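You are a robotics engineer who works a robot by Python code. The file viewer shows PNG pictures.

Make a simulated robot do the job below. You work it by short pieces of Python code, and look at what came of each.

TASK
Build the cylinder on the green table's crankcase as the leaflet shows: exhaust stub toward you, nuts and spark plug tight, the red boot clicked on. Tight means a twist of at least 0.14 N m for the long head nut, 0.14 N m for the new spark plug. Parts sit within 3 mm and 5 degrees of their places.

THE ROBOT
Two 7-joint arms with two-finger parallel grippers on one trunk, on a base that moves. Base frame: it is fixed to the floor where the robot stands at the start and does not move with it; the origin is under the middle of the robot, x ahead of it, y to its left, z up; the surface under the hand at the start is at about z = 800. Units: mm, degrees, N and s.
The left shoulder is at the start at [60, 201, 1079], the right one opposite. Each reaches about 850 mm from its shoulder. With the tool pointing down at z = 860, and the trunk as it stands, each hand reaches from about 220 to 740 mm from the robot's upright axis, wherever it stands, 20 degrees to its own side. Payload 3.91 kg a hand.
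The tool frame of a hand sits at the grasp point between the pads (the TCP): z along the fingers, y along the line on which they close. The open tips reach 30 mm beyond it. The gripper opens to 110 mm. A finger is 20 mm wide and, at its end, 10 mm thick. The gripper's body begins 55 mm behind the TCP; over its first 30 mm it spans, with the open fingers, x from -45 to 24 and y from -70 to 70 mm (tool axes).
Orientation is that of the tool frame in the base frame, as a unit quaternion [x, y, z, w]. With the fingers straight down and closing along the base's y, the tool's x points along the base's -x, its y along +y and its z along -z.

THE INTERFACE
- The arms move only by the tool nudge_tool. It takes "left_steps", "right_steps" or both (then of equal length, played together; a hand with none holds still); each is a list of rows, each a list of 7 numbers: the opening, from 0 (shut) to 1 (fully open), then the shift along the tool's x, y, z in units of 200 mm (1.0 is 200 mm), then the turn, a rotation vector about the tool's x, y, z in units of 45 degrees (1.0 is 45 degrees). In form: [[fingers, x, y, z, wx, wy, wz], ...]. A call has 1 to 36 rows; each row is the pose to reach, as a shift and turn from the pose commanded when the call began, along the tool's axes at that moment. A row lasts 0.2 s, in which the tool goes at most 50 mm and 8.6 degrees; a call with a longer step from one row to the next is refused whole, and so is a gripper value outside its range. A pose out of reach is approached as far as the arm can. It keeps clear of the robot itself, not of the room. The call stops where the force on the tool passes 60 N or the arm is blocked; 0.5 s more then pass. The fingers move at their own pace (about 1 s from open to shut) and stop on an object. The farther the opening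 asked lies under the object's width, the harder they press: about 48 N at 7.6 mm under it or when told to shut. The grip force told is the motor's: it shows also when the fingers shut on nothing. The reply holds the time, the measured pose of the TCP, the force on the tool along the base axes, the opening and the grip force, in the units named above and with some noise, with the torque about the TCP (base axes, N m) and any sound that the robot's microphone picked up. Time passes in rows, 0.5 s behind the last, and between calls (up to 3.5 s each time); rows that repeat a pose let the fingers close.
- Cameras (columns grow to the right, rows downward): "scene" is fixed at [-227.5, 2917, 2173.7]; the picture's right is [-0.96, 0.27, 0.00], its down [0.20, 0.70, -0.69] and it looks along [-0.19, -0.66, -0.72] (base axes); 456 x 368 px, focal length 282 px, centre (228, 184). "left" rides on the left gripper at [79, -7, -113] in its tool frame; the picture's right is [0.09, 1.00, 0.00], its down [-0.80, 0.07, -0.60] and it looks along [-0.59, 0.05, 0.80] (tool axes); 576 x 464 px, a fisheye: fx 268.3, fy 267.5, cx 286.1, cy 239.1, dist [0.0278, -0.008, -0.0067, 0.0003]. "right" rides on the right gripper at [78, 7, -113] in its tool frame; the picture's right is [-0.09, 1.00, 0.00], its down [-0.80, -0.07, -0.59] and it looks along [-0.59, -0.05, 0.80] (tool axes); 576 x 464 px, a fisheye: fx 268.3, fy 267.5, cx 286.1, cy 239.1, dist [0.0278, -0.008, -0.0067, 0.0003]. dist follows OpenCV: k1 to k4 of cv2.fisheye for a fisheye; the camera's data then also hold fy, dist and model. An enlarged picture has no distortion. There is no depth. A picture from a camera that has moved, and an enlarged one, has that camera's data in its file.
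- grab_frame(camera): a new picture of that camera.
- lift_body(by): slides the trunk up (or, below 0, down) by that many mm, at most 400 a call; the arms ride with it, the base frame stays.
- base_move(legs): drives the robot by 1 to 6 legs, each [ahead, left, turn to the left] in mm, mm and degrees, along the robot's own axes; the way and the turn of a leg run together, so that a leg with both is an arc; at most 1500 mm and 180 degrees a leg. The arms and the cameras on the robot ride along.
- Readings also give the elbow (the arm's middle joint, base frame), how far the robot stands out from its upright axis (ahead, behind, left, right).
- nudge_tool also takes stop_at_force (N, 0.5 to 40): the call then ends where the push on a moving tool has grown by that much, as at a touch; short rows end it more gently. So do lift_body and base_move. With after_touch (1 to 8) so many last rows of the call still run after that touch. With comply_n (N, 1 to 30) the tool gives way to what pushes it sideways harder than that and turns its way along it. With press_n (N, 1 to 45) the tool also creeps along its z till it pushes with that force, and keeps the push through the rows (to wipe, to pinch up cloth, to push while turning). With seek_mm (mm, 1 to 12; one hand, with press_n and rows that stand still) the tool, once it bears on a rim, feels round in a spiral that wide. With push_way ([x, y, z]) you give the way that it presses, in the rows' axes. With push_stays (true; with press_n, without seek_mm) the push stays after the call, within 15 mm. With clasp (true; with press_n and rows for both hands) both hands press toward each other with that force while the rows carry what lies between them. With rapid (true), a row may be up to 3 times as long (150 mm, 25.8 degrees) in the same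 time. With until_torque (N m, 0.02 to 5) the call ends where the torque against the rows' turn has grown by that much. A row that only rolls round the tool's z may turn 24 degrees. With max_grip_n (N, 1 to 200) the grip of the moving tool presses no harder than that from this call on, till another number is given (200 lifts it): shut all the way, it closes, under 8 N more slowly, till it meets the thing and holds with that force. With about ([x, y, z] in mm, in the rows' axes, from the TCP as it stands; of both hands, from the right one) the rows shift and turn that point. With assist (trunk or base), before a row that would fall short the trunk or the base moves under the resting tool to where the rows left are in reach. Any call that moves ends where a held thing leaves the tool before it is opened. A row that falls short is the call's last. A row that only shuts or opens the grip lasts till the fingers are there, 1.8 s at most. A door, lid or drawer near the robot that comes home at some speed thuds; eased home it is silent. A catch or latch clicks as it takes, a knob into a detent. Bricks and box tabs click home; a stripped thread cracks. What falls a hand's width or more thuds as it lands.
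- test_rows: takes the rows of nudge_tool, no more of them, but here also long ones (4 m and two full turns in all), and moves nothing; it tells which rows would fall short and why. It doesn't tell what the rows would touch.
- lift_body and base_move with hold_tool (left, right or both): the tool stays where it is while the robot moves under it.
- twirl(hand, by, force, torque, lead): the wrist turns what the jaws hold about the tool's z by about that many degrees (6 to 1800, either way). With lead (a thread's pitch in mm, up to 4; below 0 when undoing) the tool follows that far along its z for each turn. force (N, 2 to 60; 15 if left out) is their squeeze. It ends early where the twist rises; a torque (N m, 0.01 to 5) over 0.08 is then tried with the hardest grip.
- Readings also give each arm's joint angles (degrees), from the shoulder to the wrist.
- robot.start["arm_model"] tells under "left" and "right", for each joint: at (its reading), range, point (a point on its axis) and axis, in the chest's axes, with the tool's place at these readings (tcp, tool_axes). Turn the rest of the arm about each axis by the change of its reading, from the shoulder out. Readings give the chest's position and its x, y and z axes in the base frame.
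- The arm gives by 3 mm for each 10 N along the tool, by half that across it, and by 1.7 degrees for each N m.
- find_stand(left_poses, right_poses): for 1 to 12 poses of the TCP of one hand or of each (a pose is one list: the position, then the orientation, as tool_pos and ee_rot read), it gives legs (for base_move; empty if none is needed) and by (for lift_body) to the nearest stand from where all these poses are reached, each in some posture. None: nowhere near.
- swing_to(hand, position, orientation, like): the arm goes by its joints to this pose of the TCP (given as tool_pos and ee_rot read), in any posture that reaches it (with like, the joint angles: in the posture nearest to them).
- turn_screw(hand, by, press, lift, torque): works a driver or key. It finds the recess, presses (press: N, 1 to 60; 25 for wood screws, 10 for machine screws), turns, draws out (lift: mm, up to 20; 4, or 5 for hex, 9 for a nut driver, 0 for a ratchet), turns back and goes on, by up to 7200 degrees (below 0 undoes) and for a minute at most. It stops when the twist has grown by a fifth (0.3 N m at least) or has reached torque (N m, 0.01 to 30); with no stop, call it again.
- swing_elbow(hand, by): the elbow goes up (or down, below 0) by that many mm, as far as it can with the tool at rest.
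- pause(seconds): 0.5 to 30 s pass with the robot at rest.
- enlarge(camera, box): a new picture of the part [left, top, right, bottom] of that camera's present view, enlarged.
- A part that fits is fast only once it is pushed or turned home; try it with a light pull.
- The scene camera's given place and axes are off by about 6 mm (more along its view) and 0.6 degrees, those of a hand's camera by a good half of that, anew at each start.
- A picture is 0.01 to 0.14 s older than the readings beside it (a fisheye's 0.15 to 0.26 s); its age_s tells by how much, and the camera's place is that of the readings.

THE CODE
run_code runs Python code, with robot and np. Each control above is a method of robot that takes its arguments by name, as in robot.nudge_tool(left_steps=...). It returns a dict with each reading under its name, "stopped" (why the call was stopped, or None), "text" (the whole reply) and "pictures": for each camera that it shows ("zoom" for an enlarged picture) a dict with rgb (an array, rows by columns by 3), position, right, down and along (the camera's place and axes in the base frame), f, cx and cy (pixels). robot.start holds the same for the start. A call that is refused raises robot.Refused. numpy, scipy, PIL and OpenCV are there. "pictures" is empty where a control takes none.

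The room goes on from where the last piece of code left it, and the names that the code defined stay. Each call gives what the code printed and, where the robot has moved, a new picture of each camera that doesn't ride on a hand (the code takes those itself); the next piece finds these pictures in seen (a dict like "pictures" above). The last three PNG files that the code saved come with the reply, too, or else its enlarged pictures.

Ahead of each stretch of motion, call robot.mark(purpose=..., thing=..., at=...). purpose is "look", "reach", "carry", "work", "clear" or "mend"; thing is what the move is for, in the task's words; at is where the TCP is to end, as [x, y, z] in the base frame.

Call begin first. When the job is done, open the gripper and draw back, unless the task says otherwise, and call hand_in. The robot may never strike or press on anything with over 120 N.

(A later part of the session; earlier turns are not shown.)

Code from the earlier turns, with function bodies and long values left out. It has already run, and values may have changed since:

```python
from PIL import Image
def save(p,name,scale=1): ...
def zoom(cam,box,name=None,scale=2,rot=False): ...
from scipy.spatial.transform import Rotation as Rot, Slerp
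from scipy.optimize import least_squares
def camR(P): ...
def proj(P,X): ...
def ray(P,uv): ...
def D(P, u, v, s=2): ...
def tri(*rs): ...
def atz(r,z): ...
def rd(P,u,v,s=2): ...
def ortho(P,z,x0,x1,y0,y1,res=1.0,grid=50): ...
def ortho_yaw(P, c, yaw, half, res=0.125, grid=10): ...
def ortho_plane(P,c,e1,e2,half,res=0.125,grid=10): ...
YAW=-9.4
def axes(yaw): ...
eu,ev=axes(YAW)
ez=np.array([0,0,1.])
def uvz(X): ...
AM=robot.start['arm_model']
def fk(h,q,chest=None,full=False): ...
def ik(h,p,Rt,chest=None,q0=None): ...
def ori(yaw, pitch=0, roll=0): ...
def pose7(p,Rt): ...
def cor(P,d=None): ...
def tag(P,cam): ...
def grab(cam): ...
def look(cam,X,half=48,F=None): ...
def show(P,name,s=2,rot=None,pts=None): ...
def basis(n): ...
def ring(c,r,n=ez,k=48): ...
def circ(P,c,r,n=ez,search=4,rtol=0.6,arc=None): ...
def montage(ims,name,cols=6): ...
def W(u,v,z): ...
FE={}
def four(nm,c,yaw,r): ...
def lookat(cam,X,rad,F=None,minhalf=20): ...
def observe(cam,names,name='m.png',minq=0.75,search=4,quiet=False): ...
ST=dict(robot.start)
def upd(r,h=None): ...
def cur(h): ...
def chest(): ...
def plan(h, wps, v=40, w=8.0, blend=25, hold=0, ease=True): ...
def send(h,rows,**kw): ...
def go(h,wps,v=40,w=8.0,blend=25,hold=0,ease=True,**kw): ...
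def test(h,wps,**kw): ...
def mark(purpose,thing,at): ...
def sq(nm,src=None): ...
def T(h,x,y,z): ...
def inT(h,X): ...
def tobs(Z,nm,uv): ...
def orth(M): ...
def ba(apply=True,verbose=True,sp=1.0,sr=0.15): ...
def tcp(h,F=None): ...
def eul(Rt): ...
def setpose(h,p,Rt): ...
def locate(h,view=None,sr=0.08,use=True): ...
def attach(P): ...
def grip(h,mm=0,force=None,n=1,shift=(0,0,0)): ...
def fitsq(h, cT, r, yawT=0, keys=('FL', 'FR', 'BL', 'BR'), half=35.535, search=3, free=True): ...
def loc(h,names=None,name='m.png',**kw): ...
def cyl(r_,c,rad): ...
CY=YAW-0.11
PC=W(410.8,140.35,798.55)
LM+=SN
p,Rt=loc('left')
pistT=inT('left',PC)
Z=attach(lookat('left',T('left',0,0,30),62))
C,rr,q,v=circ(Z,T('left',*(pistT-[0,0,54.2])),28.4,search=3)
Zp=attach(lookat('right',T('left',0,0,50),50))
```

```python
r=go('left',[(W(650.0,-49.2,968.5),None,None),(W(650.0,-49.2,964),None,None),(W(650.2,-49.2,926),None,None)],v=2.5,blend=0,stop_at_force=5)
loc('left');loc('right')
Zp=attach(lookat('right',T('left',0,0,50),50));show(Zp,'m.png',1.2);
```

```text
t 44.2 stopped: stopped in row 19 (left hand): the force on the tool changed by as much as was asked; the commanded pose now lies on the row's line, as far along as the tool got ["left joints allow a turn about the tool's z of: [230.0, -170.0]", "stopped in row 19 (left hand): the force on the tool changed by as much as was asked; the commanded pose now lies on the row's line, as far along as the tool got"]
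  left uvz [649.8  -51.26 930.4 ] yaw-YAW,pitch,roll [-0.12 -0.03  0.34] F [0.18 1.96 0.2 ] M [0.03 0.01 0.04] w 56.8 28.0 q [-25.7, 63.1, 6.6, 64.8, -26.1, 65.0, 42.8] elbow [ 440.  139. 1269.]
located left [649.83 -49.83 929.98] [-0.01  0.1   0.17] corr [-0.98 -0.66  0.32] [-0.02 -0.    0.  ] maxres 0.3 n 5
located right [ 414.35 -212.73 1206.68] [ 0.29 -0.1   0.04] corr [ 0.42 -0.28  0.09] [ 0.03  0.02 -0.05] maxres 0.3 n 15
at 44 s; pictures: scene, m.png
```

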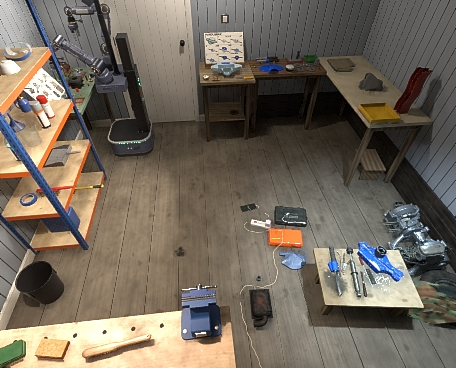

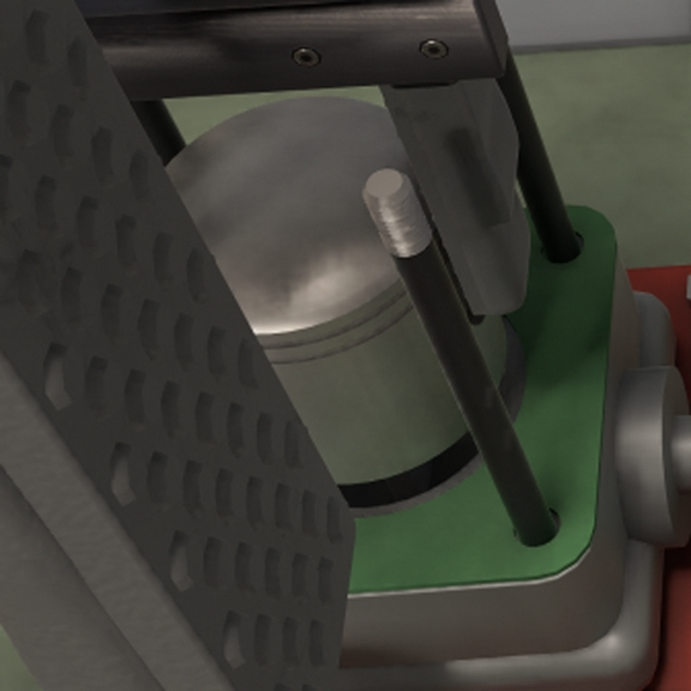

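```python
mark('clear','piston',W(503,55,1010))
r=grip('left',70)
p,_=cur('left')
r=go('left',[(p+[0,0,100],None,None),(W(560,20,1025),None,None),(W(503.5,55.5,985),ori(YAW-5.4),52)],blend=20)
loc('left');loc('right')
Z=attach(lookat('left',W(650,-130,890),130));show(Z,'a.png',1.5);ZA=Z
Z=attach(lookat('right',W(690,-200,890),150));show(Z,'m.png',1.5);ZB=Z
```

```text
t 45.1 stopped: None ["left joints allow a turn about the tool's z of: [230.0, -170.0]"]
  left uvz [650.34 -51.47 929.5 ] yaw-YAW,pitch,roll [ 0.11 -0.14  0.33] F [-0.3  -0.05 -0.4 ] M [0.03 0.02 0.01] w 70.5 0.1 q [-25.7, 63.2, 6.7, 64.6, -26.1, 65.2, 42.8] elbow [ 440.  139. 1269.]
t 47.5 stopped: None ["left joints allow a turn about the tool's z of: [240.0, -210.0]"]
  left uvz [504.01  59.11 984.8 ] yaw-YAW,pitch,roll [-6.    0.05 -0.34] F [ 0.34 -0.25 -0.2 ] M [ 0.01 -0.03  0.  ] w 51.6 0.0 q [-22.9, 31.4, 7.1, 108.2, -26.2, 53.6, 41.2] elbow [ 329.  245. 1376.]
located left [503.59  59.38 985.48] [-5.52  0.16 -0.36] corr [-0.07  0.66  0.04] [ 0.1  -0.03  0.4 ] maxres 0.5 n 13
located right [ 414.28 -212.37 1206.91] [ 0.29 -0.1   0.05] corr [ 0.01 -0.08  0.35] [ 0.04 -0.   -0.05] maxres 0.7 n 13
at 47 s; pictures: scene, a.png, m.png
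```

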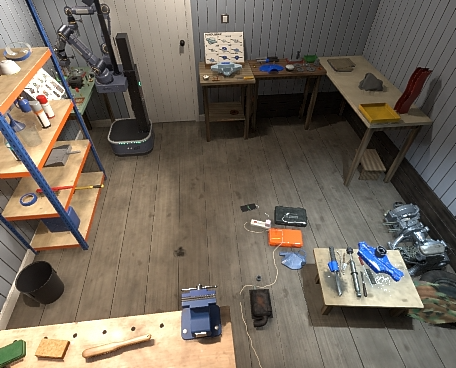

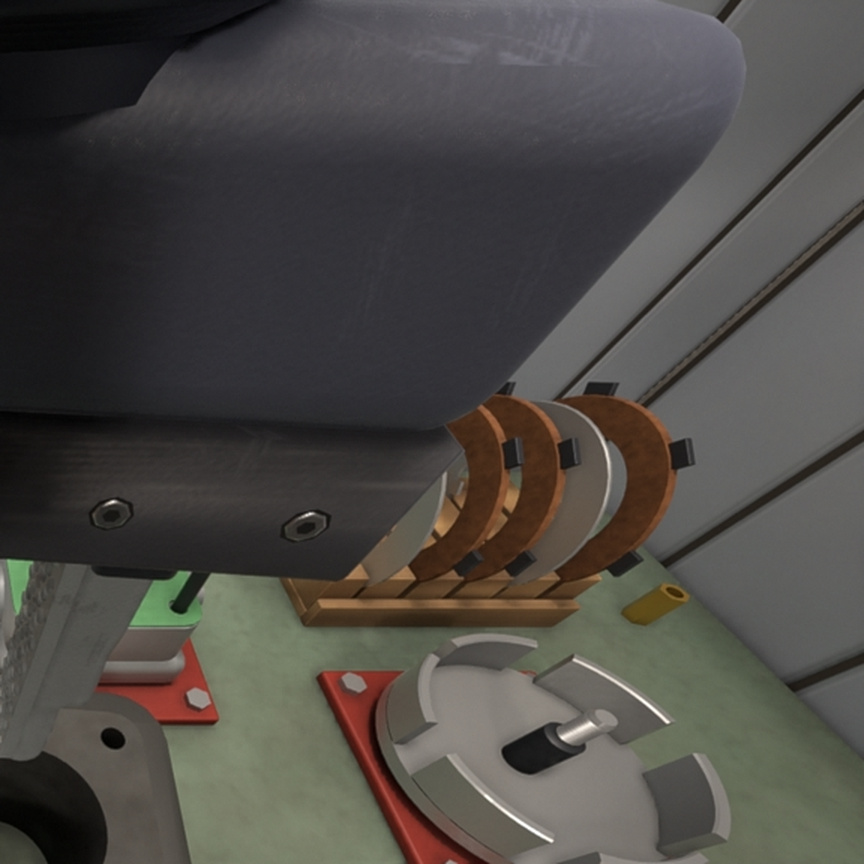

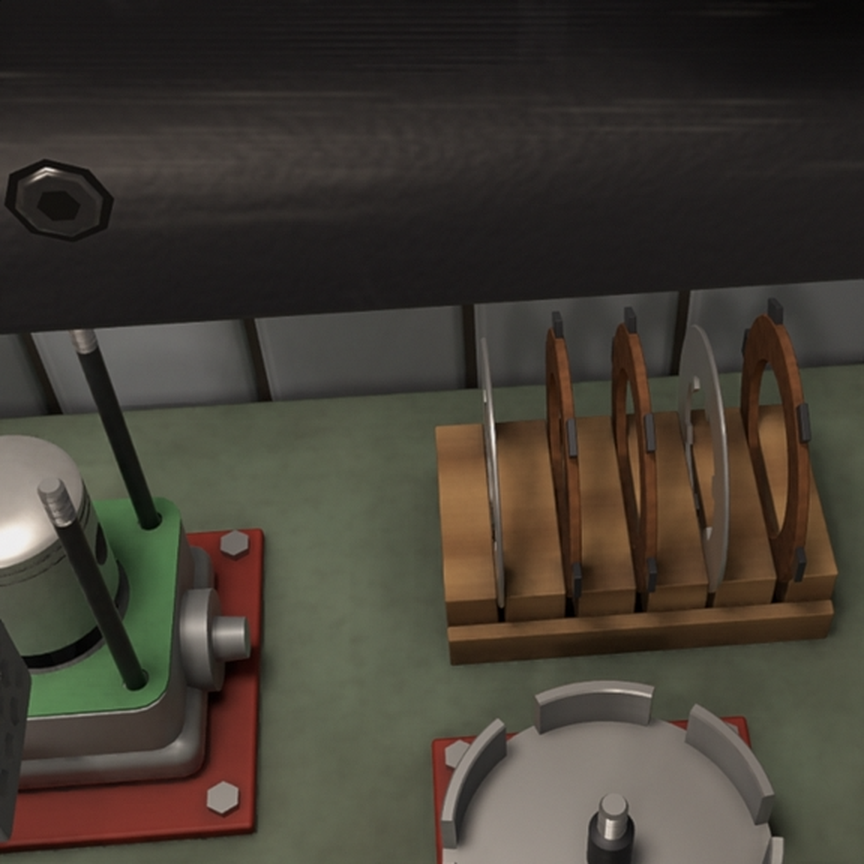

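```python
for a,b in [((519,453),(572,437)),((575,452),(650,432)),((688,451),(804,422)),((603,384),(775,310)),((603,722),(613,806)),((573,657),(692,707))]:
    X,e=tri(rd(ZA,*a,1.5),rd(ZB,*b,1.5));print(uvz(X),e)
o,d=rd(ZB,490,400,1.5);print('plate1',uvz(o+d*(700-o@eu)/(d@eu)))
loc('left')
rs=[];vis=[]
for h in('left','right'):
    Z=attach(lookat(h,W(434,-115,849),14));C,rr,q,v=circ(Z,W(434,-115,849),5.7,search=5,rtol=0.5);print(uvz(C),rr,q);vis.append(v);rs.append(ray(Z,proj(Z,C)[0]))
PIN,e=tri(*rs);print('pin top',uvz(PIN),e)
rs=[]
for h in('left','right'):
    Z=attach(lookat(h,W(389,-90,869),12));C,rr,q,v=circ(Z,W(389,-90,869),3.0,search=4,rtol=0.4);print(uvz(C),rr,q);vis.append(v);rs.append(ray(Z,proj(Z,C)[0]))
PLUG,e=tri(*rs);print('plug top',uvz(PLUG),e)
montage(vis,'a.png')
Z=attach(lookat('left',W(415,-105,830),55));show(Z,'m.png',1.3)
def ike(h,p,Rt,el,q0=None):
    m=AM[h]; rg=np.array(m['range']); q0=np.array(ST[h+'_joint angles'] if q0 is None else q0,float);ch=chest()
    def f(q):
        pp,RR,pts=fk(h,q,ch,True); return np.r_[pp-p,Rot.from_matrix(RR@Rt.T).as_rotvec()*300,(pts[3]-el)*0.01]
    s=least_squares(f,np.clip(q0,rg[:,0]+3.1,rg[:,1]-3.1),bounds=(rg[:,0]+3,rg[:,1]-3))
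    return s.x.round(),np.linalg.norm(s.fun[:6]).round(2),uvz(fk(h,s.x,ch,True)[2][3]).round()
for psi in(60,75,90): print(psi,ike('right',W(434,-128,862),ori(YAW+psi,45),W(300,-300,1400)))
print(ike('right',W(650,-145,911),ori(YAW-90,-45),W(400,-280,1300)))
```

```text
[ 669.37 -246.23  913.05] [0.48, 0.48]
[ 669.73 -274.18  913.05] [0.13, 0.13]
[ 669.73 -329.78  913.43] [0.21, 0.21]
[ 727.3  -329.67  912.97] [0.95, 0.95]
[ 548.81 -248.75  864.36] [0.57, 0.57]
[ 594.1  -283.74  846.36] [0.2, 0.2]
plate1 [ 700.   -218.59  901.51]
located left [503.59  59.38 985.48] [-5.52  0.16 -0.36] corr [-0.07  0.66  0.04] [ 0.1  -0.03  0.4 ] maxres 0.5 n 13
[ 434.44 -116.12  849.  ] 6.123802902946827 0.7777777777777778
[ 434.7 -114.5  849. ] 6.048641751071784 1.0
pin top [ 434.37 -114.84  850.75] [0.04, 0.04]
[389.32 -91.87 869.  ] 3.0041331757181116 1.0
[389.78 -90.33 869.  ] 3.0412072787404836 0.8472222222222222
plug top [389.6  -90.75 870.63] [0.01, 0.01]
60 (array([ 10.,  39., -15., 142., -69., -38., -15.]), np.float64(0.02), array([ 382., -316., 1312.]))
75 (array([  36.,   39.,   14.,  135.,   69.,   19., -169.]), np.float64(0.08), array([ 342., -398., 1285.]))
90 (array([   9.,   40.,  -14.,  128.,   59.,   38., -165.]), np.float64(0.02), array([ 383., -313., 1312.]))
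(array([  4.,  50., -13.,  82.,  40.,  61.,  54.]), np.float64(0.0), array([ 430., -282., 1277.]))
at 47 s; pictures: a.png, m.png
```

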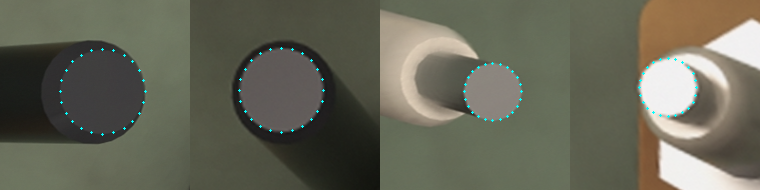

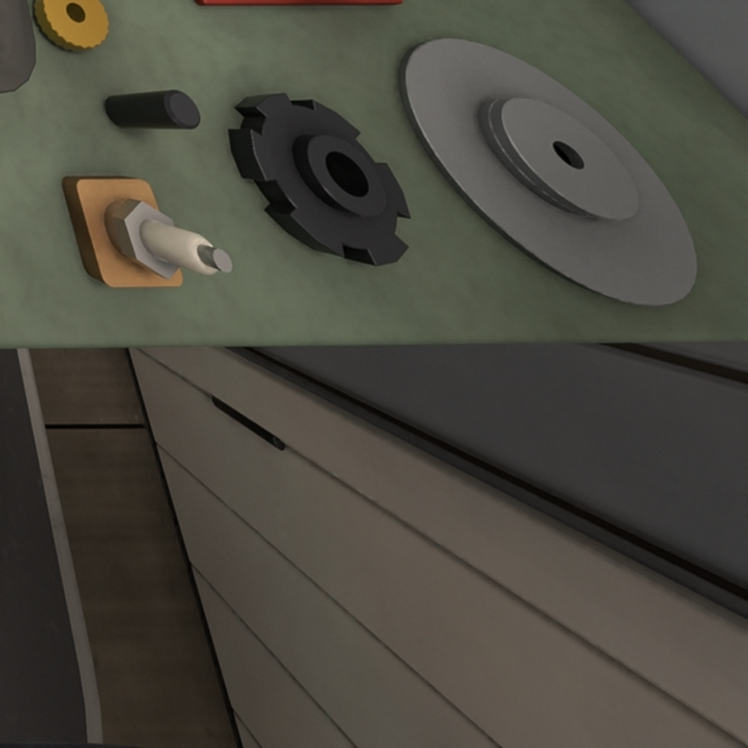

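```python
def simq(h,q,poses,wts=np.ones(7),k=0.0,steps=25):
    q=np.array(q,float);ch=chest();els=[];qr=np.array(AM[h]['at'])
    for p1,R1 in poses:
        p0,Ra=fk(h,q,ch);sl=Slerp([0,1],Rot.from_matrix([orth(Ra),R1]))
        for t in np.linspace(0,1,steps+1)[1:]:
            for it in range(2):
                pp,RR=fk(h,q,ch);e=np.r_[p0+(p1-p0)*t-pp,(sl(t)*Rot.from_matrix(RR).inv()).as_rotvec()*300];J=np.zeros((6,7))
                for i in range(7):
                    dq=np.zeros(7);dq[i]=0.01;p2,R2=fk(h,q+dq,ch);J[:,i]=np.r_[p2-pp,Rot.from_matrix(R2@RR.T).as_rotvec()*300]/0.01
                Wi=np.diag(1/wts);Jp=Wi@J.T@np.linalg.inv(J@Wi@J.T+1e-3*np.eye(6));q=q+Jp@e+(np.eye(7)-Jp@J)@(k*(qr-q))
            els.append(uvz(fk(h,q,ch,True)[2][3]))
        print(q.round(),els[-1].round(),'min v',np.min(np.array(els)[:,1]).round())
    return q
for k in(0,0.01):
    print('k',k)
    simq('left',[-23.5,18.2,3.3,84.4,-18.9,87.1,29.2],[(W(408,423,906),ori(YAW+90)),(W(412,417,840),ori(YAW)),(W(651,-49,1024),ori(YAW))],k=k,steps=15)
RP=ori(YAW-90,-60);RI=ori(CY+90,30);pinT=np.array([3,0,18.5]);dT=RP.T@(-ez);print(dT,uvz(RI@dT))
TP=PIN-RP@pinT;PRE=TP-RP[:,2]*35+[0,0,15];print(uvz(TP),uvz(PRE))
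for k in(0,0.01):
    simq('right',ST['right_joint angles'],[(PRE,RP),(TP,RP),(TP+[0,0,90],RP),(W(600,-190,1000),RI),(W(650,-150,912),RI)],k=k,steps=15)
test('right',[(PRE+[0,0,70],RP,36),(PRE,None,36)])
```

```text
k 0
[ 14.  17. -28. 121. -14.  32.  61.] [ 263.  343. 1376.] min v 290.0
[ 34.  27.  -7. 121. -33.  22. -11.] [ 295.  394. 1333.] min v 290.0
[-30.  57.   5.  58. -21.  77.  39.] [ 415.  143. 1300.] min v 143.0
k 0.01
[ 13.  17. -28. 121. -14.  32.  61.] [ 264.  343. 1376.] min v 290.0
[ 33.  27.  -8. 121. -32.  22. -12.] [ 296.  393. 1334.] min v 290.0
[-30.  57.   4.  58. -20.  77.  39.] [ 414.  141. 1301.] min v 141.0
[-0.87 -0.    0.5 ] [ 0.  1. -0.]
[ 434.37 -132.36  857.4 ] [ 434.37 -162.67  889.9 ]
[ 19.  40. -17. 122.  52.  60.  12.] [ 377. -346. 1299.] min v -346.0
[ 19.  47. -13. 123.  59.  54.   7.] [ 405. -345. 1268.] min v -346.0
[ 11.  29. -16. 127.  52.  59.  22.] [ 333. -324. 1345.] min v -346.0
[ 17.  31.  12.  92.   4.  59. -98.] [ 335. -339. 1336.] min v -346.0
[ 14.  47.  11.  84.   2.  51. -97.] [ 411. -325. 1276.] min v -346.0
[ 19.  40. -16. 122.  52.  59.  13.] [ 376. -347. 1299.] min v -347.0
[ 20.  47. -11. 123.  58.  53.   8.] [ 402. -351. 1267.] min v -351.0
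[ 14.  29. -13. 127.  51.  58.  23.] [ 331. -329. 1344.] min v -351.0
[ 20.  31.  17.  92.   2.  59. -96.] [ 334. -347. 1331.] min v -351.0
[ 18.  48.  18.  84.  -4.  51. -92.] [ 409. -342. 1266.] min v -351.0
17 rows: every row is in reach
at 47 s; pictures: scene
```

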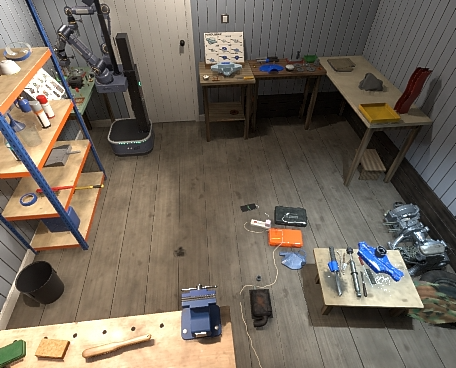

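```python
FE['pin']=[PIN.copy(),6.05];FE['plug']=[PLUG.copy(),3.0]
PRE=TP-RP[:,2]*25+[0,0,12]
mark('reach','piston pin',TP)
r=go('right',[(PRE+W(0,-15,70),RP,36),(PRE,None,36)],hold=1)
loc('right',LM+['plug'],'a.png')
Z=attach(lookat('right',PIN,12));C,rr,q,v=circ(Z,PIN,6.05,search=3);print(uvz(C),rr,q)
show(attach(grab('right')),'m.png',1.3,pts=[PIN,PLUG]);
```

```text
t 52.3 stopped: None ["right joints allow a turn about the tool's z of: [170.0, -290.0]"]
  right uvz [ 431.72 -154.46  882.1 ] yaw-YAW,pitch,roll [-90.16 -60.    -0.18] F [-0.54 -0.39  1.  ] M [-0.    0.02  0.01] w 37.5 0.1 q [17.9, 41.6, -16.9, 123.1, 54.3, 58.3, 10.2] elbow [ 386. -343. 1295.]
studBL the op, or a key or number that it needs
located right [ 433.68 -154.9   882.  ] [-90.04 -60.02  -0.15] corr [ 1.55 -0.44 -0.95] [ 0.05 -0.08 -0.01] maxres 0.4 n 9
[ 434.36 -114.66  850.75] 6.138365190293109 0.7916666666666666
at 52 s; pictures: scene, a.png, m.png
```

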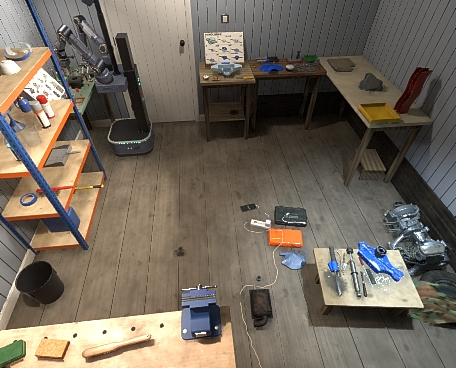

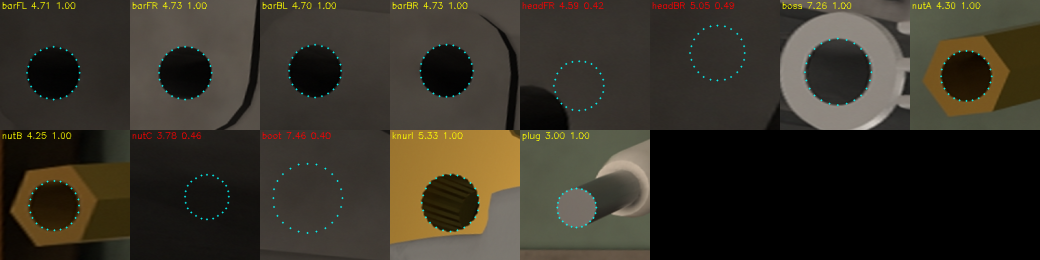

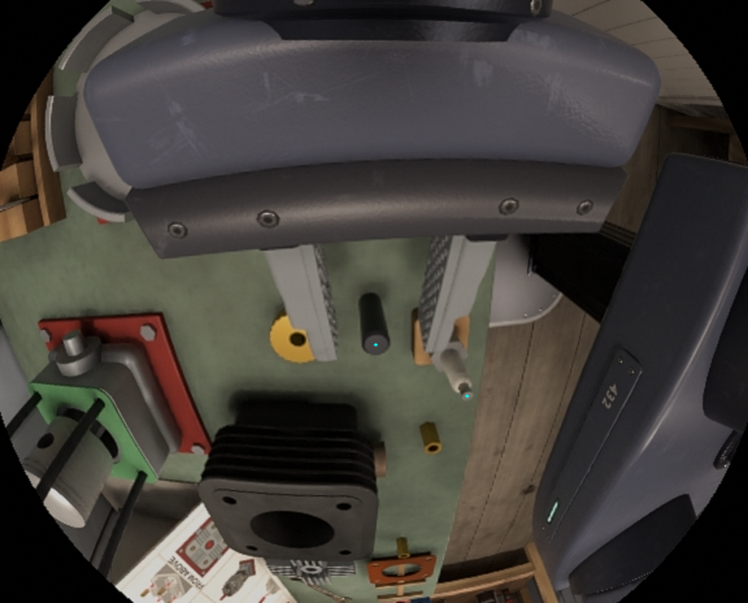

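```python
HOLE=W(649.5,-49.2-27.8,897)
Z=attach(lookat('right',HOLE,16));C,rr,q,v=circ(Z,HOLE,7.8,n=-ev,search=3);print(uvz(C),rr,q)
r=go('right',[(TP,RP,32)],v=14,hold=1)
loc('right',LM+['plug','pin'],'a.png');print(inT('right',PIN))
Image.fromarray(v).save('a.png')
```

```text
[650.39 -77.   895.5 ] 7.4410126966393015 0.4166666666666667
t 53.7 stopped: None ["right joints allow a turn about the tool's z of: [180.0, -290.0]"]
  right uvz [ 433.2  -132.12  857.5 ] yaw-YAW,pitch,roll [-89.52 -60.13   0.46] F [0.76 0.33 0.  ] M [ 0.01  0.   -0.02] w 33.2 0.0 q [17.3, 47.1, -14.9, 123.1, 60.0, 54.6, 5.2] elbow [ 409. -339. 1271.]
located right [ 434.31 -133.21  859.02] [-89.4  -60.06   0.52] corr [ 0.44 -2.35 -0.49] [-0.01 -0.   -0.01] maxres 0.5 n 9
[ 2.01  0.08 20.05]
at 54 s; pictures: scene, a.png
```

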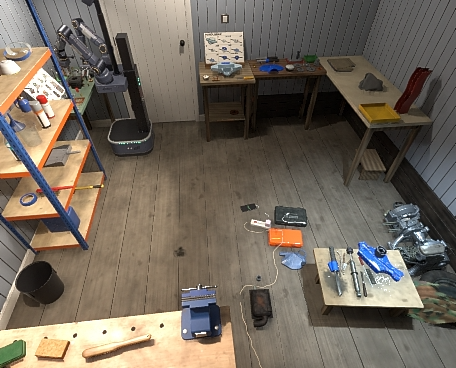

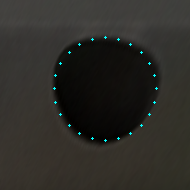

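```python
r=grip('right',0,40,n=1,shift=W(0,0.6,-1.0))
if ST['right_finger_force']<15: r=grip('right',0,40)
loc('right',LM+['plug'],'a.png');pinT=inT('right',PIN);dT=cur('right')[1].T@(-ez);print(pinT,dT)
Z=attach(lookat('right',PIN-[0,0,20],35));show(Z,'a.png',1.2,pts=np.vstack([ring(PIN,6.05,k=12),ring(PIN-[0,0,51],7.25,k=12)]));
```

```text
t 54.7 stopped: None ["right joints allow a turn about the tool's z of: [170.0, -290.0]"]
  right uvz [ 433.77 -131.93  856.3 ] yaw-YAW,pitch,roll [-89.72 -60.01   0.26] F [0.69 0.11 1.  ] M [-0.02 -0.01 -0.02] w 14.3 21.4 q [17.3, 47.3, -14.8, 123.0, 60.1, 54.6, 5.2] elbow [ 409. -341. 1273.]
located right [ 434.76 -131.39  856.77] [-89.6  -60.12   0.35] corr [ 2.28  1.42 -1.33] [-0.03 -0.08 -0.02] maxres 0.4 n 9
[ 3.03 -0.38 17.35] [-0.87 -0.    0.5 ]
at 55 s; pictures: scene, a.png
```

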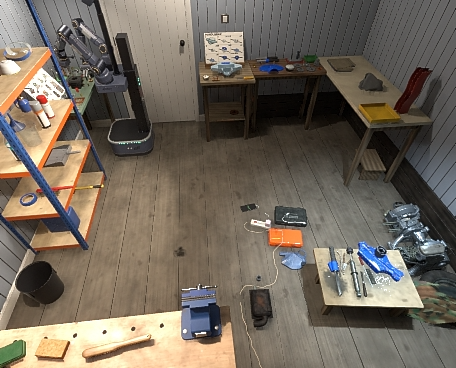

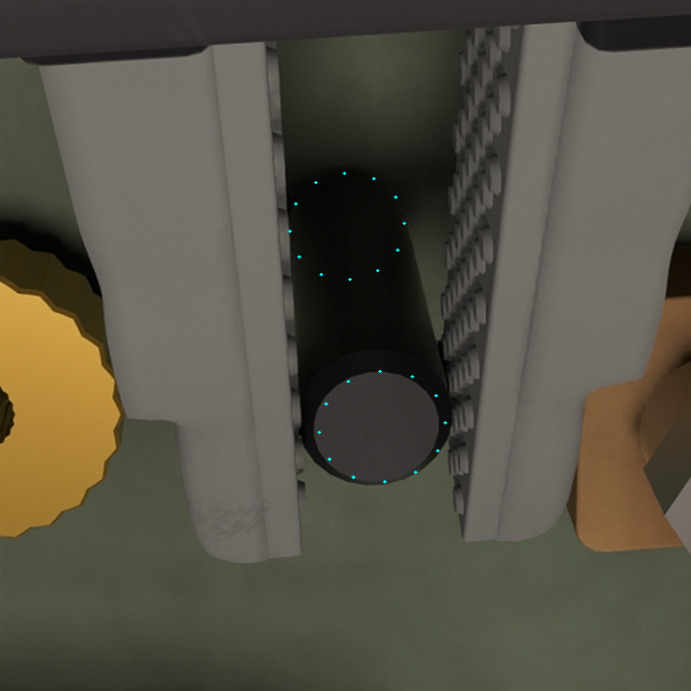

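```python
pinT=np.array([3.1,0.1,17.6]);HOLE=W(649.8,-77,896.3)
RI=ori(CY+90,29.9);print(uvz(RI@dT))
PI0=HOLE-14*ev-RI@(pinT+52.2*dT);print(uvz(PI0))
p,Rt=cur('right')
wps=[(p+[0,0,45],None,None),(W(490,-165,965),ori(YAW,0,45),None),(W(635,-172,950),RI,None),(PI0,None,None)]
simq('right',ST['right_joint angles'],[(w[0],w[1] if w[1] is not None else (Rt if i==0 else RI)) for i,w in enumerate(wps)],steps=10)
test('right',wps)
mark('carry','piston pin',PI0+46*ev)
r=go('right',wps,hold=1)
loc('right',LM,'a.png',)
show(attach(grab('right')),'b.png',1.3)
Z=attach(lookat('right',HOLE-25*ev,40));show(Z,'m.png',1.5,pts=np.vstack([ring(HOLE,7.6,ev,12),ring(T('right',*pinT),6.05,ev,12),ring(T('right',*(pinT+50*dT)),7.25,ev,12)]));
```

```text
[0. 1. 0.]
[ 649.63 -149.29  913.08]
[ 14.  39. -16. 125.  57.  57.  13.] [ 377. -329. 1310.] min v -339.0
[ 12.  24.  -7. 117.  34.  53. -42.] [ 304. -325. 1360.] min v -339.0
[  12.   40.    7.   87.    7.   55. -101.] [ 384. -323. 1307.] min v -339.0
[  11.   46.    7.   84.    7.   51. -100.] [ 412. -314. 1283.] min v -339.0
27 rows: every row is in reach
t 60.7 stopped: None ["right joints allow a turn about the tool's z of: [310.0, -110.0]"]
  right uvz [ 647.08 -148.1   912.8 ] yaw-YAW,pitch,roll [89.46 29.92  0.14] F [-0.21 -0.54  0.2 ] M [-0.   -0.03  0.  ] w 13.7 37.4 q [10.5, 45.8, 6.8, 85.4, 6.5, 49.7, -99.3] elbow [ 404. -313. 1284.]
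located right [ 649.01 -149.05  913.63] [89.54 29.81 -0.02] corr [1.98 0.47 0.58] [-0.02  0.03  0.04] maxres 0.4 n 7
at 61 s; pictures: scene, a.png, b.png, m.png
```

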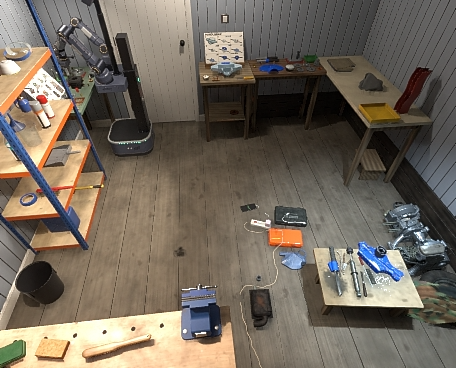

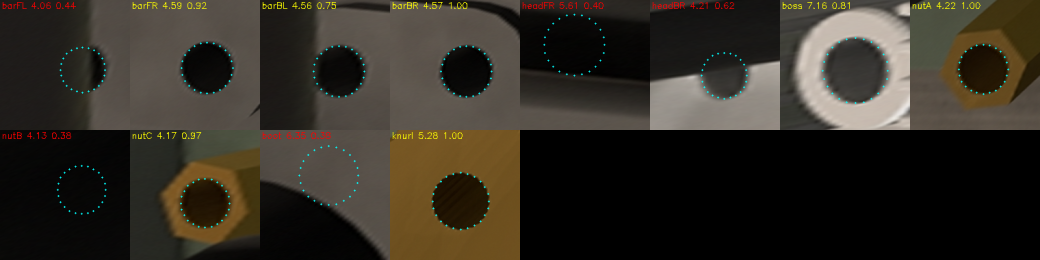

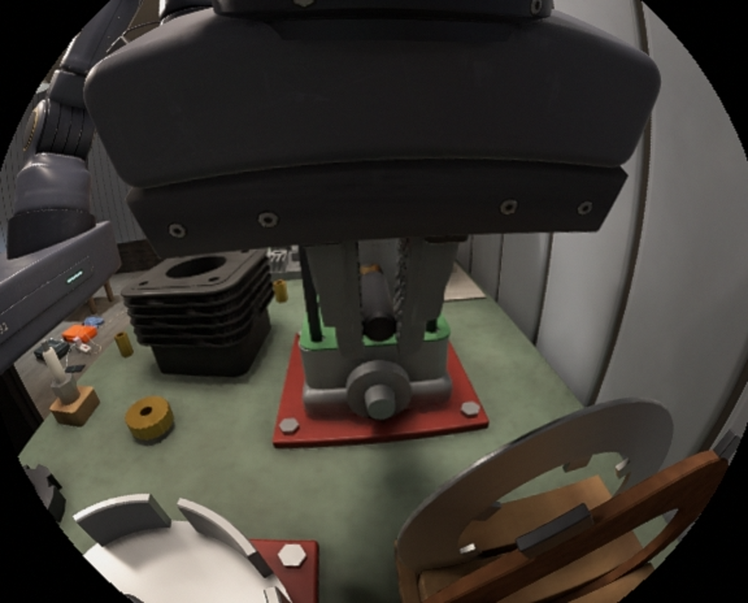

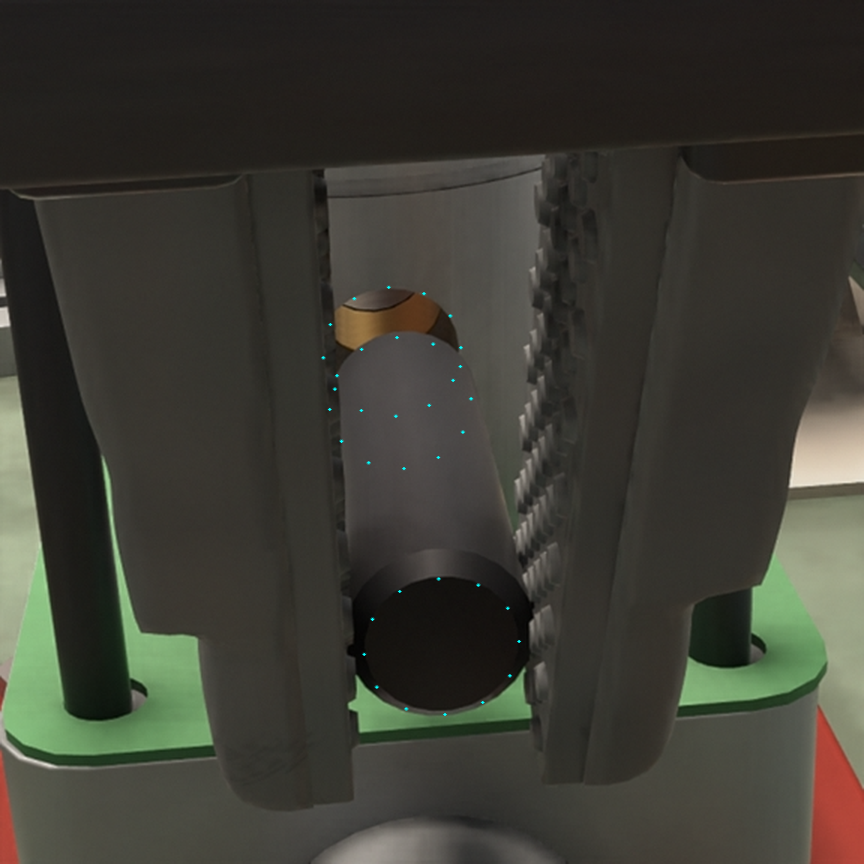

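```python
mark('work','piston pin',W(649.2,-103.5,912.6))
r=go('right',[(W(649.1,-140,912.6),RI,None),(W(649.2,-103.7,912.6),None,None)],v=3,blend=0,stop_at_force=8)
loc('right',LM,'a.png',)
Z=attach(lookat('right',HOLE-15*ev,40));show(Z,'a.png',1.4,pts=np.vstack([ring(HOLE,7.6,ev,12),ring(T('right',*pinT),6.05,ev,12)]));
```

```text
t 64.4 stopped: None ["right joints allow a turn about the tool's z of: [300.0, -120.0]"]
  right uvz [ 648.46 -105.    913.2 ] yaw-YAW,pitch,roll [89.88 30.02  0.12] F [ 0.41 -0.64  1.5 ] M [ 0.1  -0.   -0.01] w 13.7 37.0 q [6.1, 47.5, 7.2, 85.7, 6.3, 47.2, -95.2] elbow [ 418. -294. 1284.]
located right [ 649.21 -107.18  912.44] [89.89 29.99  0.07] corr [ 1.98 -0.6  -0.47] [-0.06  0.02  0.04] maxres 0.4 n 8
at 64 s; pictures: scene, a.png
```

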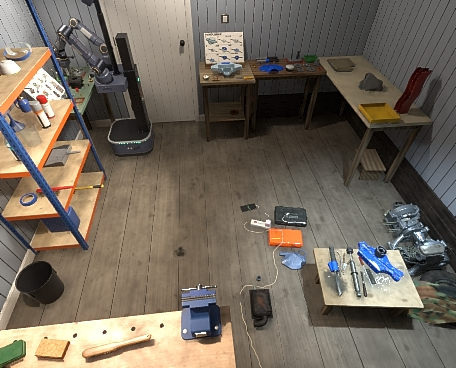

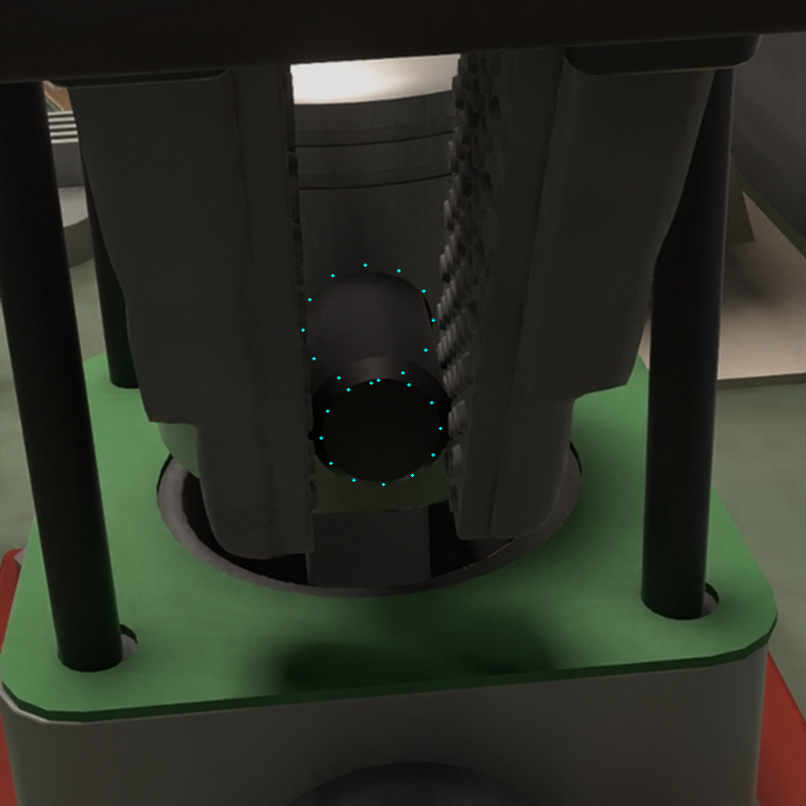

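```python
def rel(h,*steps):
    Rt=cur(h)[1];return [[g/110]+[float(x) for x in Rt.T@np.array(d,float)/200]+[0,0,0] for d,g in steps]
r=send('right',rel('right',(W(0,2.5,0),0),(W(0,2.5,0),24)))
r=send('right',rel('right',(W(0,-8,1),24),(W(0,-20,3),24),(W(0,-24,4),24),(W(0,-24,4),0)))
loc('right',LM,'a.png',)
Z=attach(lookat('right',HOLE-15*ev,45));show(Z,'a.png',1.2);
```

```text
t 65.3 stopped: None ["right joints allow a turn about the tool's z of: [300.0, -120.0]"]
  right uvz [ 647.75 -103.19  912.3 ] yaw-YAW,pitch,roll [89.75 30.26  0.26] F [-1.22  0.   -0.9 ] M [-0.04  0.02 -0.02] w 24.1 0.1 q [6.0, 47.7, 7.3, 85.7, 6.3, 47.1, -95.1] elbow [ 416. -293. 1286.]
t 67.1 stopped: None ["right joints allow a turn about the tool's z of: [300.0, -120.0]"]
  right uvz [ 648.5  -128.51  916.8 ] yaw-YAW,pitch,roll [89.75 29.67  0.29] F [ 0.15 -0.89  0.  ] M [0.01 0.   0.  ] w 0.0 0.1 q [8.2, 46.4, 7.1, 85.2, 5.8, 49.4, -96.7] elbow [ 411. -308. 1288.]
located right [ 649.4  -127.87  916.78] [89.8  29.59  0.3 ] corr [2.13 1.3  0.92] [-0.03  0.01  0.04] maxres 0.4 n 7
at 67 s; pictures: scene, a.png
```

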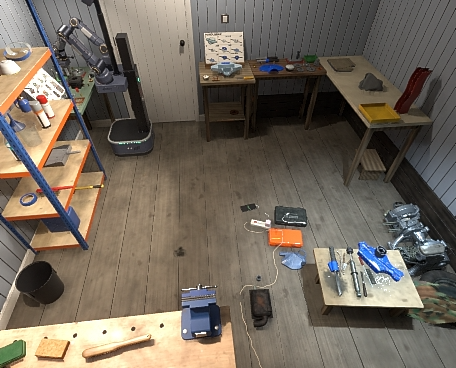

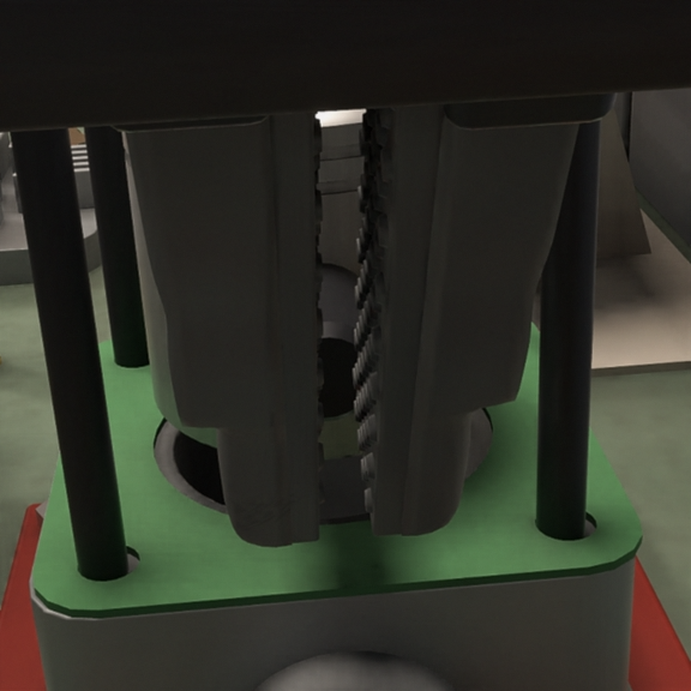

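```python
mark('work','piston pin',W(649.4,-99.5,916.8))
r=go('right',[(W(649.4,-97,916.8),None,None)],v=3,stop_at_force=10)
loc('right',LM,'a.png',)
Z=attach(lookat('right',HOLE-15*ev,45));show(Z,'a.png',1.2);
```

```text
t 70.0 stopped: None ["right joints allow a turn about the tool's z of: [300.0, -120.0]"]
  right uvz [648.22 -98.65 916.2 ] yaw-YAW,pitch,roll [89.5  29.49  0.34] F [-0.88 -5.72  0.3 ] M [-0.13  0.02  0.02] w 0.0 0.0 q [4.8, 47.3, 7.1, 85.6, 5.5, 47.5, -93.2] elbow [ 418. -290. 1288.]
located right [649.05 -99.51 916.55] [89.74 29.38  0.37] corr [ 1.86 -0.48 -0.99] [ 0.    0.06 -0.  ] maxres 0.4 n 8
at 70 s; pictures: scene, a.png
```

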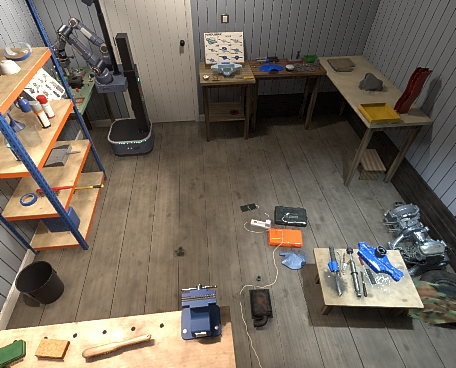

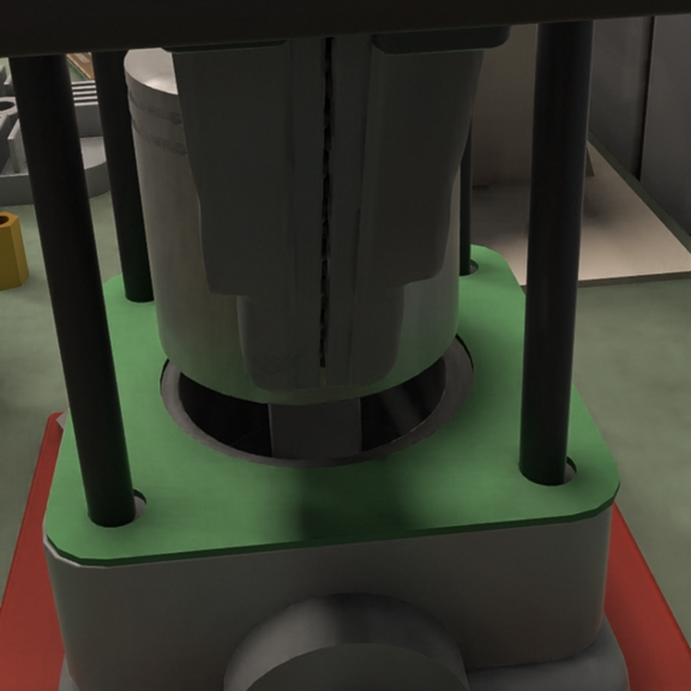

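```python
mark('clear','piston pin',W(649.3,-135,925))
r=go('right',[(W(649.3,-110,917),None,0),(W(649.3,-135,925),None,40)],v=14,hold=2)
loc('right',LM,'a.png',)
Z=attach(lookat('right',HOLE,24));im=show(Z,None,1.4,pts=ring(HOLE,7.75,ev,12));Image.fromarray((255*(im/255)**0.6).astype('uint8')).save('a.png');ZH=Z
im=ortho_plane(Z,W(649.5,-77,896),ez,-eu,14,0.05,2);Image.fromarray((255*(im/255)**0.6).astype('uint8')).save('b.png')
```

```text
t 71.5 stopped: None ["right joints allow a turn about the tool's z of: [300.0, -120.0]"]
  right uvz [ 649.23 -131.73  925.8 ] yaw-YAW,pitch,roll [89.67 29.69 -0.02] F [ 0.41 -0.64  0.1 ] M [-0.    0.02  0.01] w 39.5 0.0 q [8.6, 45.3, 7.6, 84.9, 5.4, 50.5, -96.4] elbow [ 410. -306. 1289.]
located right [ 650.6  -131.94  925.29] [89.9  29.66  0.07] corr [ 0.66  0.62 -1.74] [-0.03  0.04  0.03] maxres 0.5 n 4
at 72 s; pictures: scene, a.png, b.png
```

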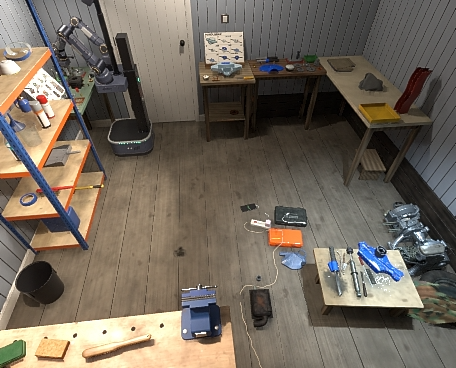

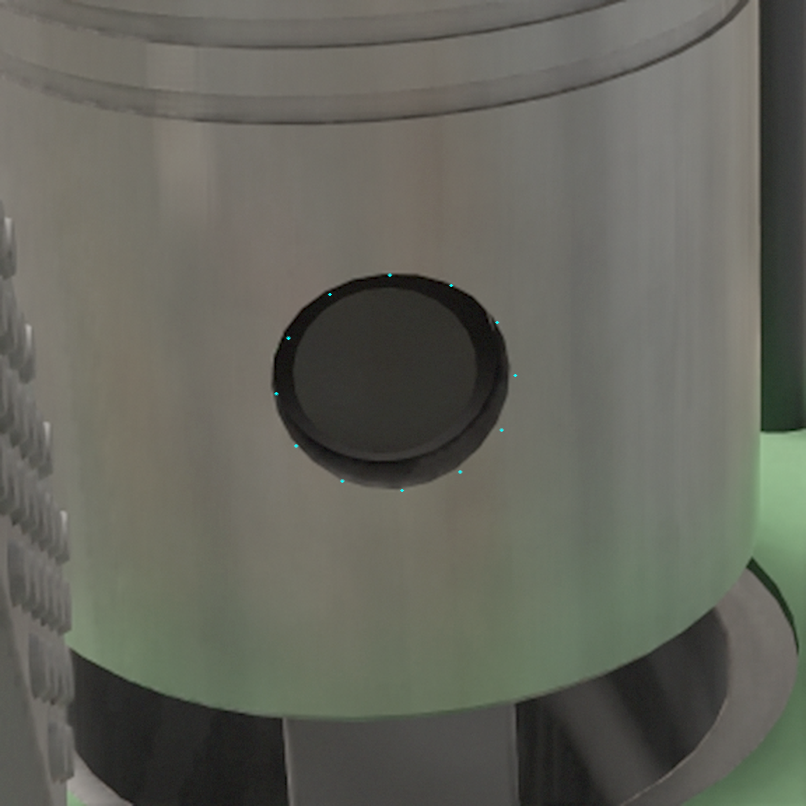

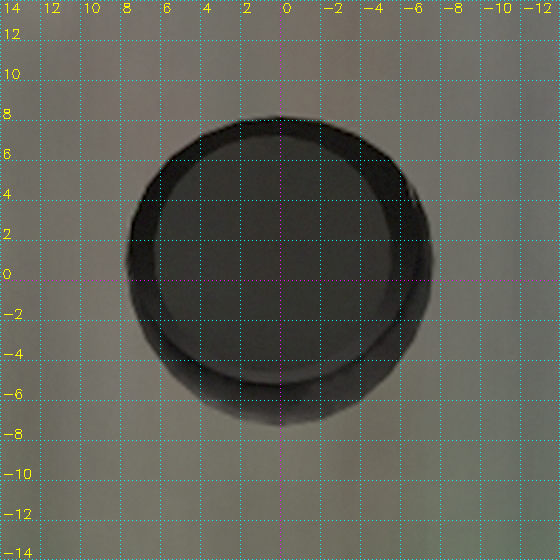

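```python
mark('clear','piston pin',W(625,-235,1060))
r=go('right',[(W(640,-170,990),None,None),(W(625,-235,1060),ori(YAW+80,30),80)])
loc('right',LM,'a.png');show(grab('right'),'b.png',1.2)
loc('left',LM,'a.png')
BC,BY=sq('bar');bu,bv=axes(BY)
Z=attach(lookat('left',BC+bv*30,50));Image.fromarray(ortho_yaw(Z,BC+bv*30,BY,40,0.1)).save('a.png')
```

```text
t 73.3 stopped: None ["right joints allow a turn about the tool's z of: [290.0, -130.0]"]
  right uvz [ 623.84 -233.65 1056.8 ] yaw-YAW,pitch,roll [79.98 30.17  0.09] F [-0.44  0.23 -0.4 ] M [-0.01 -0.   -0.02] w 79.4 0.0 q [15.4, 26.1, 6.7, 84.2, 8.2, 66.7, -93.3] elbow [ 313. -334. 1351.]
located right [ 624.01 -233.68 1057.13] [80.16 30.2   0.06] corr [ 1.59  1.04 -0.81] [-0.    0.03 -0.04] maxres 0.4 n 10
located left [503.51  59.17 985.14] [-5.88  0.08 -0.38] corr [-0.34  0.71 -0.44] [0.06 0.01 0.01] maxres 0.5 n 13
bar [499.47  12.84 883.55] yaw-YAW -5.39 pitch 70.97 70.96 z [883.54 883.55 883.56 883.56]
at 73 s; pictures: scene, b.png, a.png
```

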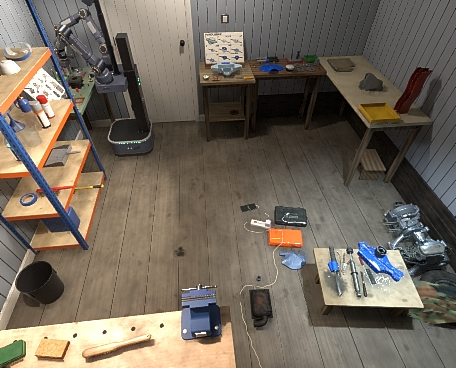

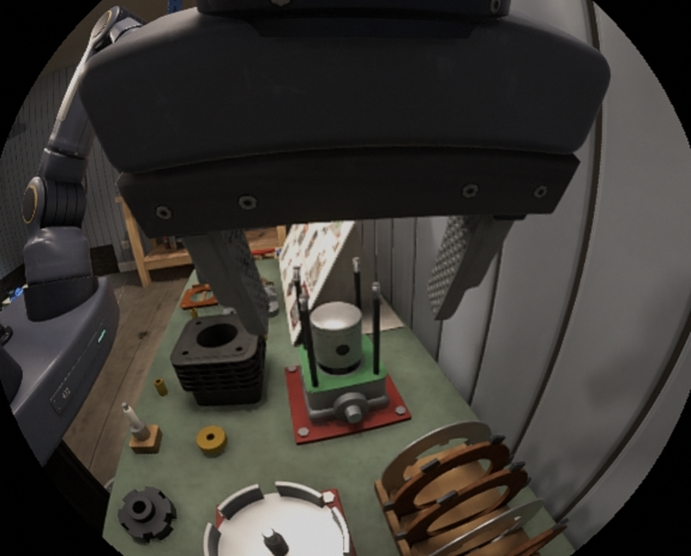

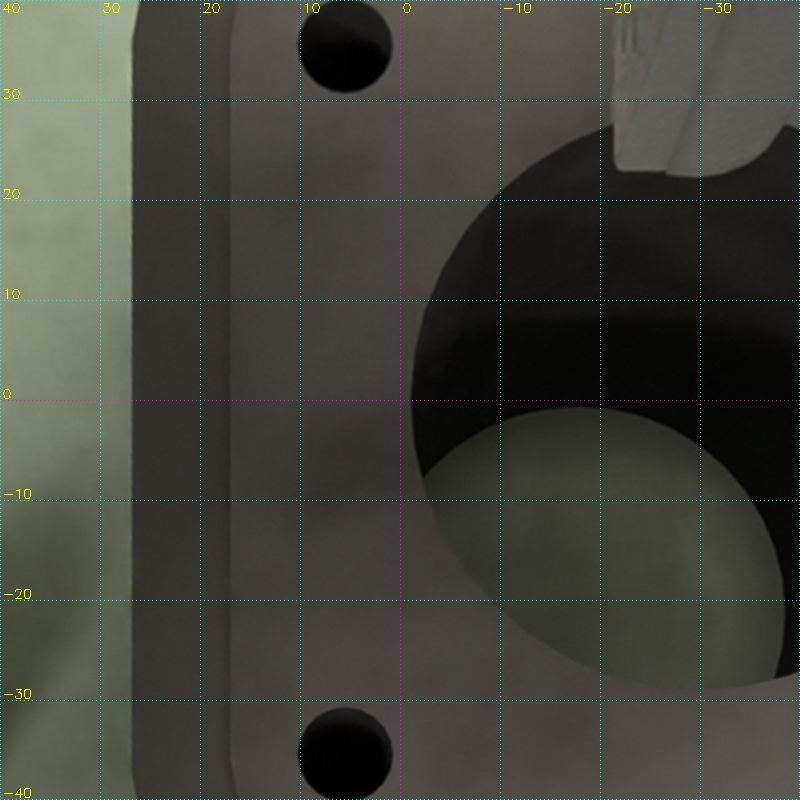

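```python
TB=BC+bv*42.1+[0,0,12.5]
mark('reach','cylinder barrel',TB)
r=go('left',[(TB+[0,0,35],ori(BY),48),(TB+[0,0,1],None,48)],v=22,hold=1)
loc('left',LM,'a.png');print(inT('left',BC))
```

```text
t 75.3 stopped: None ["left joints allow a turn about the tool's z of: [250.0, -200.0]"]
  left uvz [502.21  52.23 897.4 ] yaw-YAW,pitch,roll [-5.42  0.08  0.24] F [-0.02 -0.51  0.1 ] M [-0.01  0.01  0.01] w 48.6 0.0 q [-22.8, 42.8, 3.2, 110.9, -32.8, 40.2, 47.6] elbow [ 383.  215. 1342.]
located left [503.25  53.44 899.06] [-5.36 -0.08  0.25] corr [-0.18 -1.1   0.28] [0.01 0.11 0.04] maxres 1.0 n 11
[ -0.06 -40.84  15.33]
at 75 s; pictures: scene, a.png
```

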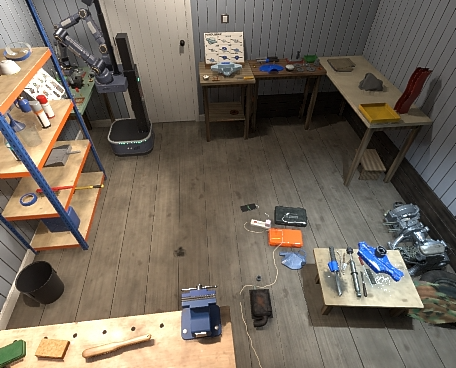

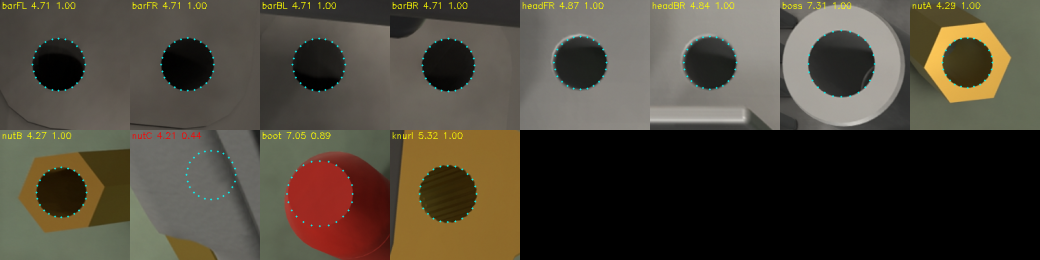

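```python
r=send('left',rel('left',(W(0,1.0,-2),48),(W(0,1.0,-2),0),(W(0,1.0,-2),0)),max_grip_n=200)
LM=[n for n in LM if not n.startswith('bar')]
loc('left',LM,'a.png');print(inT('left',BC))
bp,bR,v2=fitsq('left',[0,-42.1,13],4.7,half=35.48);montage(v2,'a.png')
```

```text
t 76.6 stopped: None ["left joints allow a turn about the tool's z of: [250.0, -200.0]"]
  left uvz [501.95  54.41 896.3 ] yaw-YAW,pitch,roll [-5.53  0.08  0.24] F [1.37 1.54 2.4 ] M [-0.01  0.18 -0.08] w 29.5 48.0 q [-22.7, 43.0, 3.1, 111.1, -33.0, 39.8, 47.6] elbow [ 382.  212. 1344.]
located left [503.09  54.75 896.34] [-5.48 -0.07  0.21] corr [ 0.07  1.55 -0.94] [ 0.06 -0.03  0.02] maxres 0.8 n 8
[ -0.42 -42.11  12.64]
FL [35.05 -6.65 13.  ] 4.73 1.0
FR [ 34.84 -77.9   13.  ] 4.74 1.0
BL [-36.06  -6.5   13.  ] 4.72 1.0
BR [-36.46 -77.77  13.  ] 4.74 1.0
in tool [ -0.43 -42.05  12.62   0.21  -0.03  -0.12] res 0.2
at 77 s; pictures: scene, a.png
```

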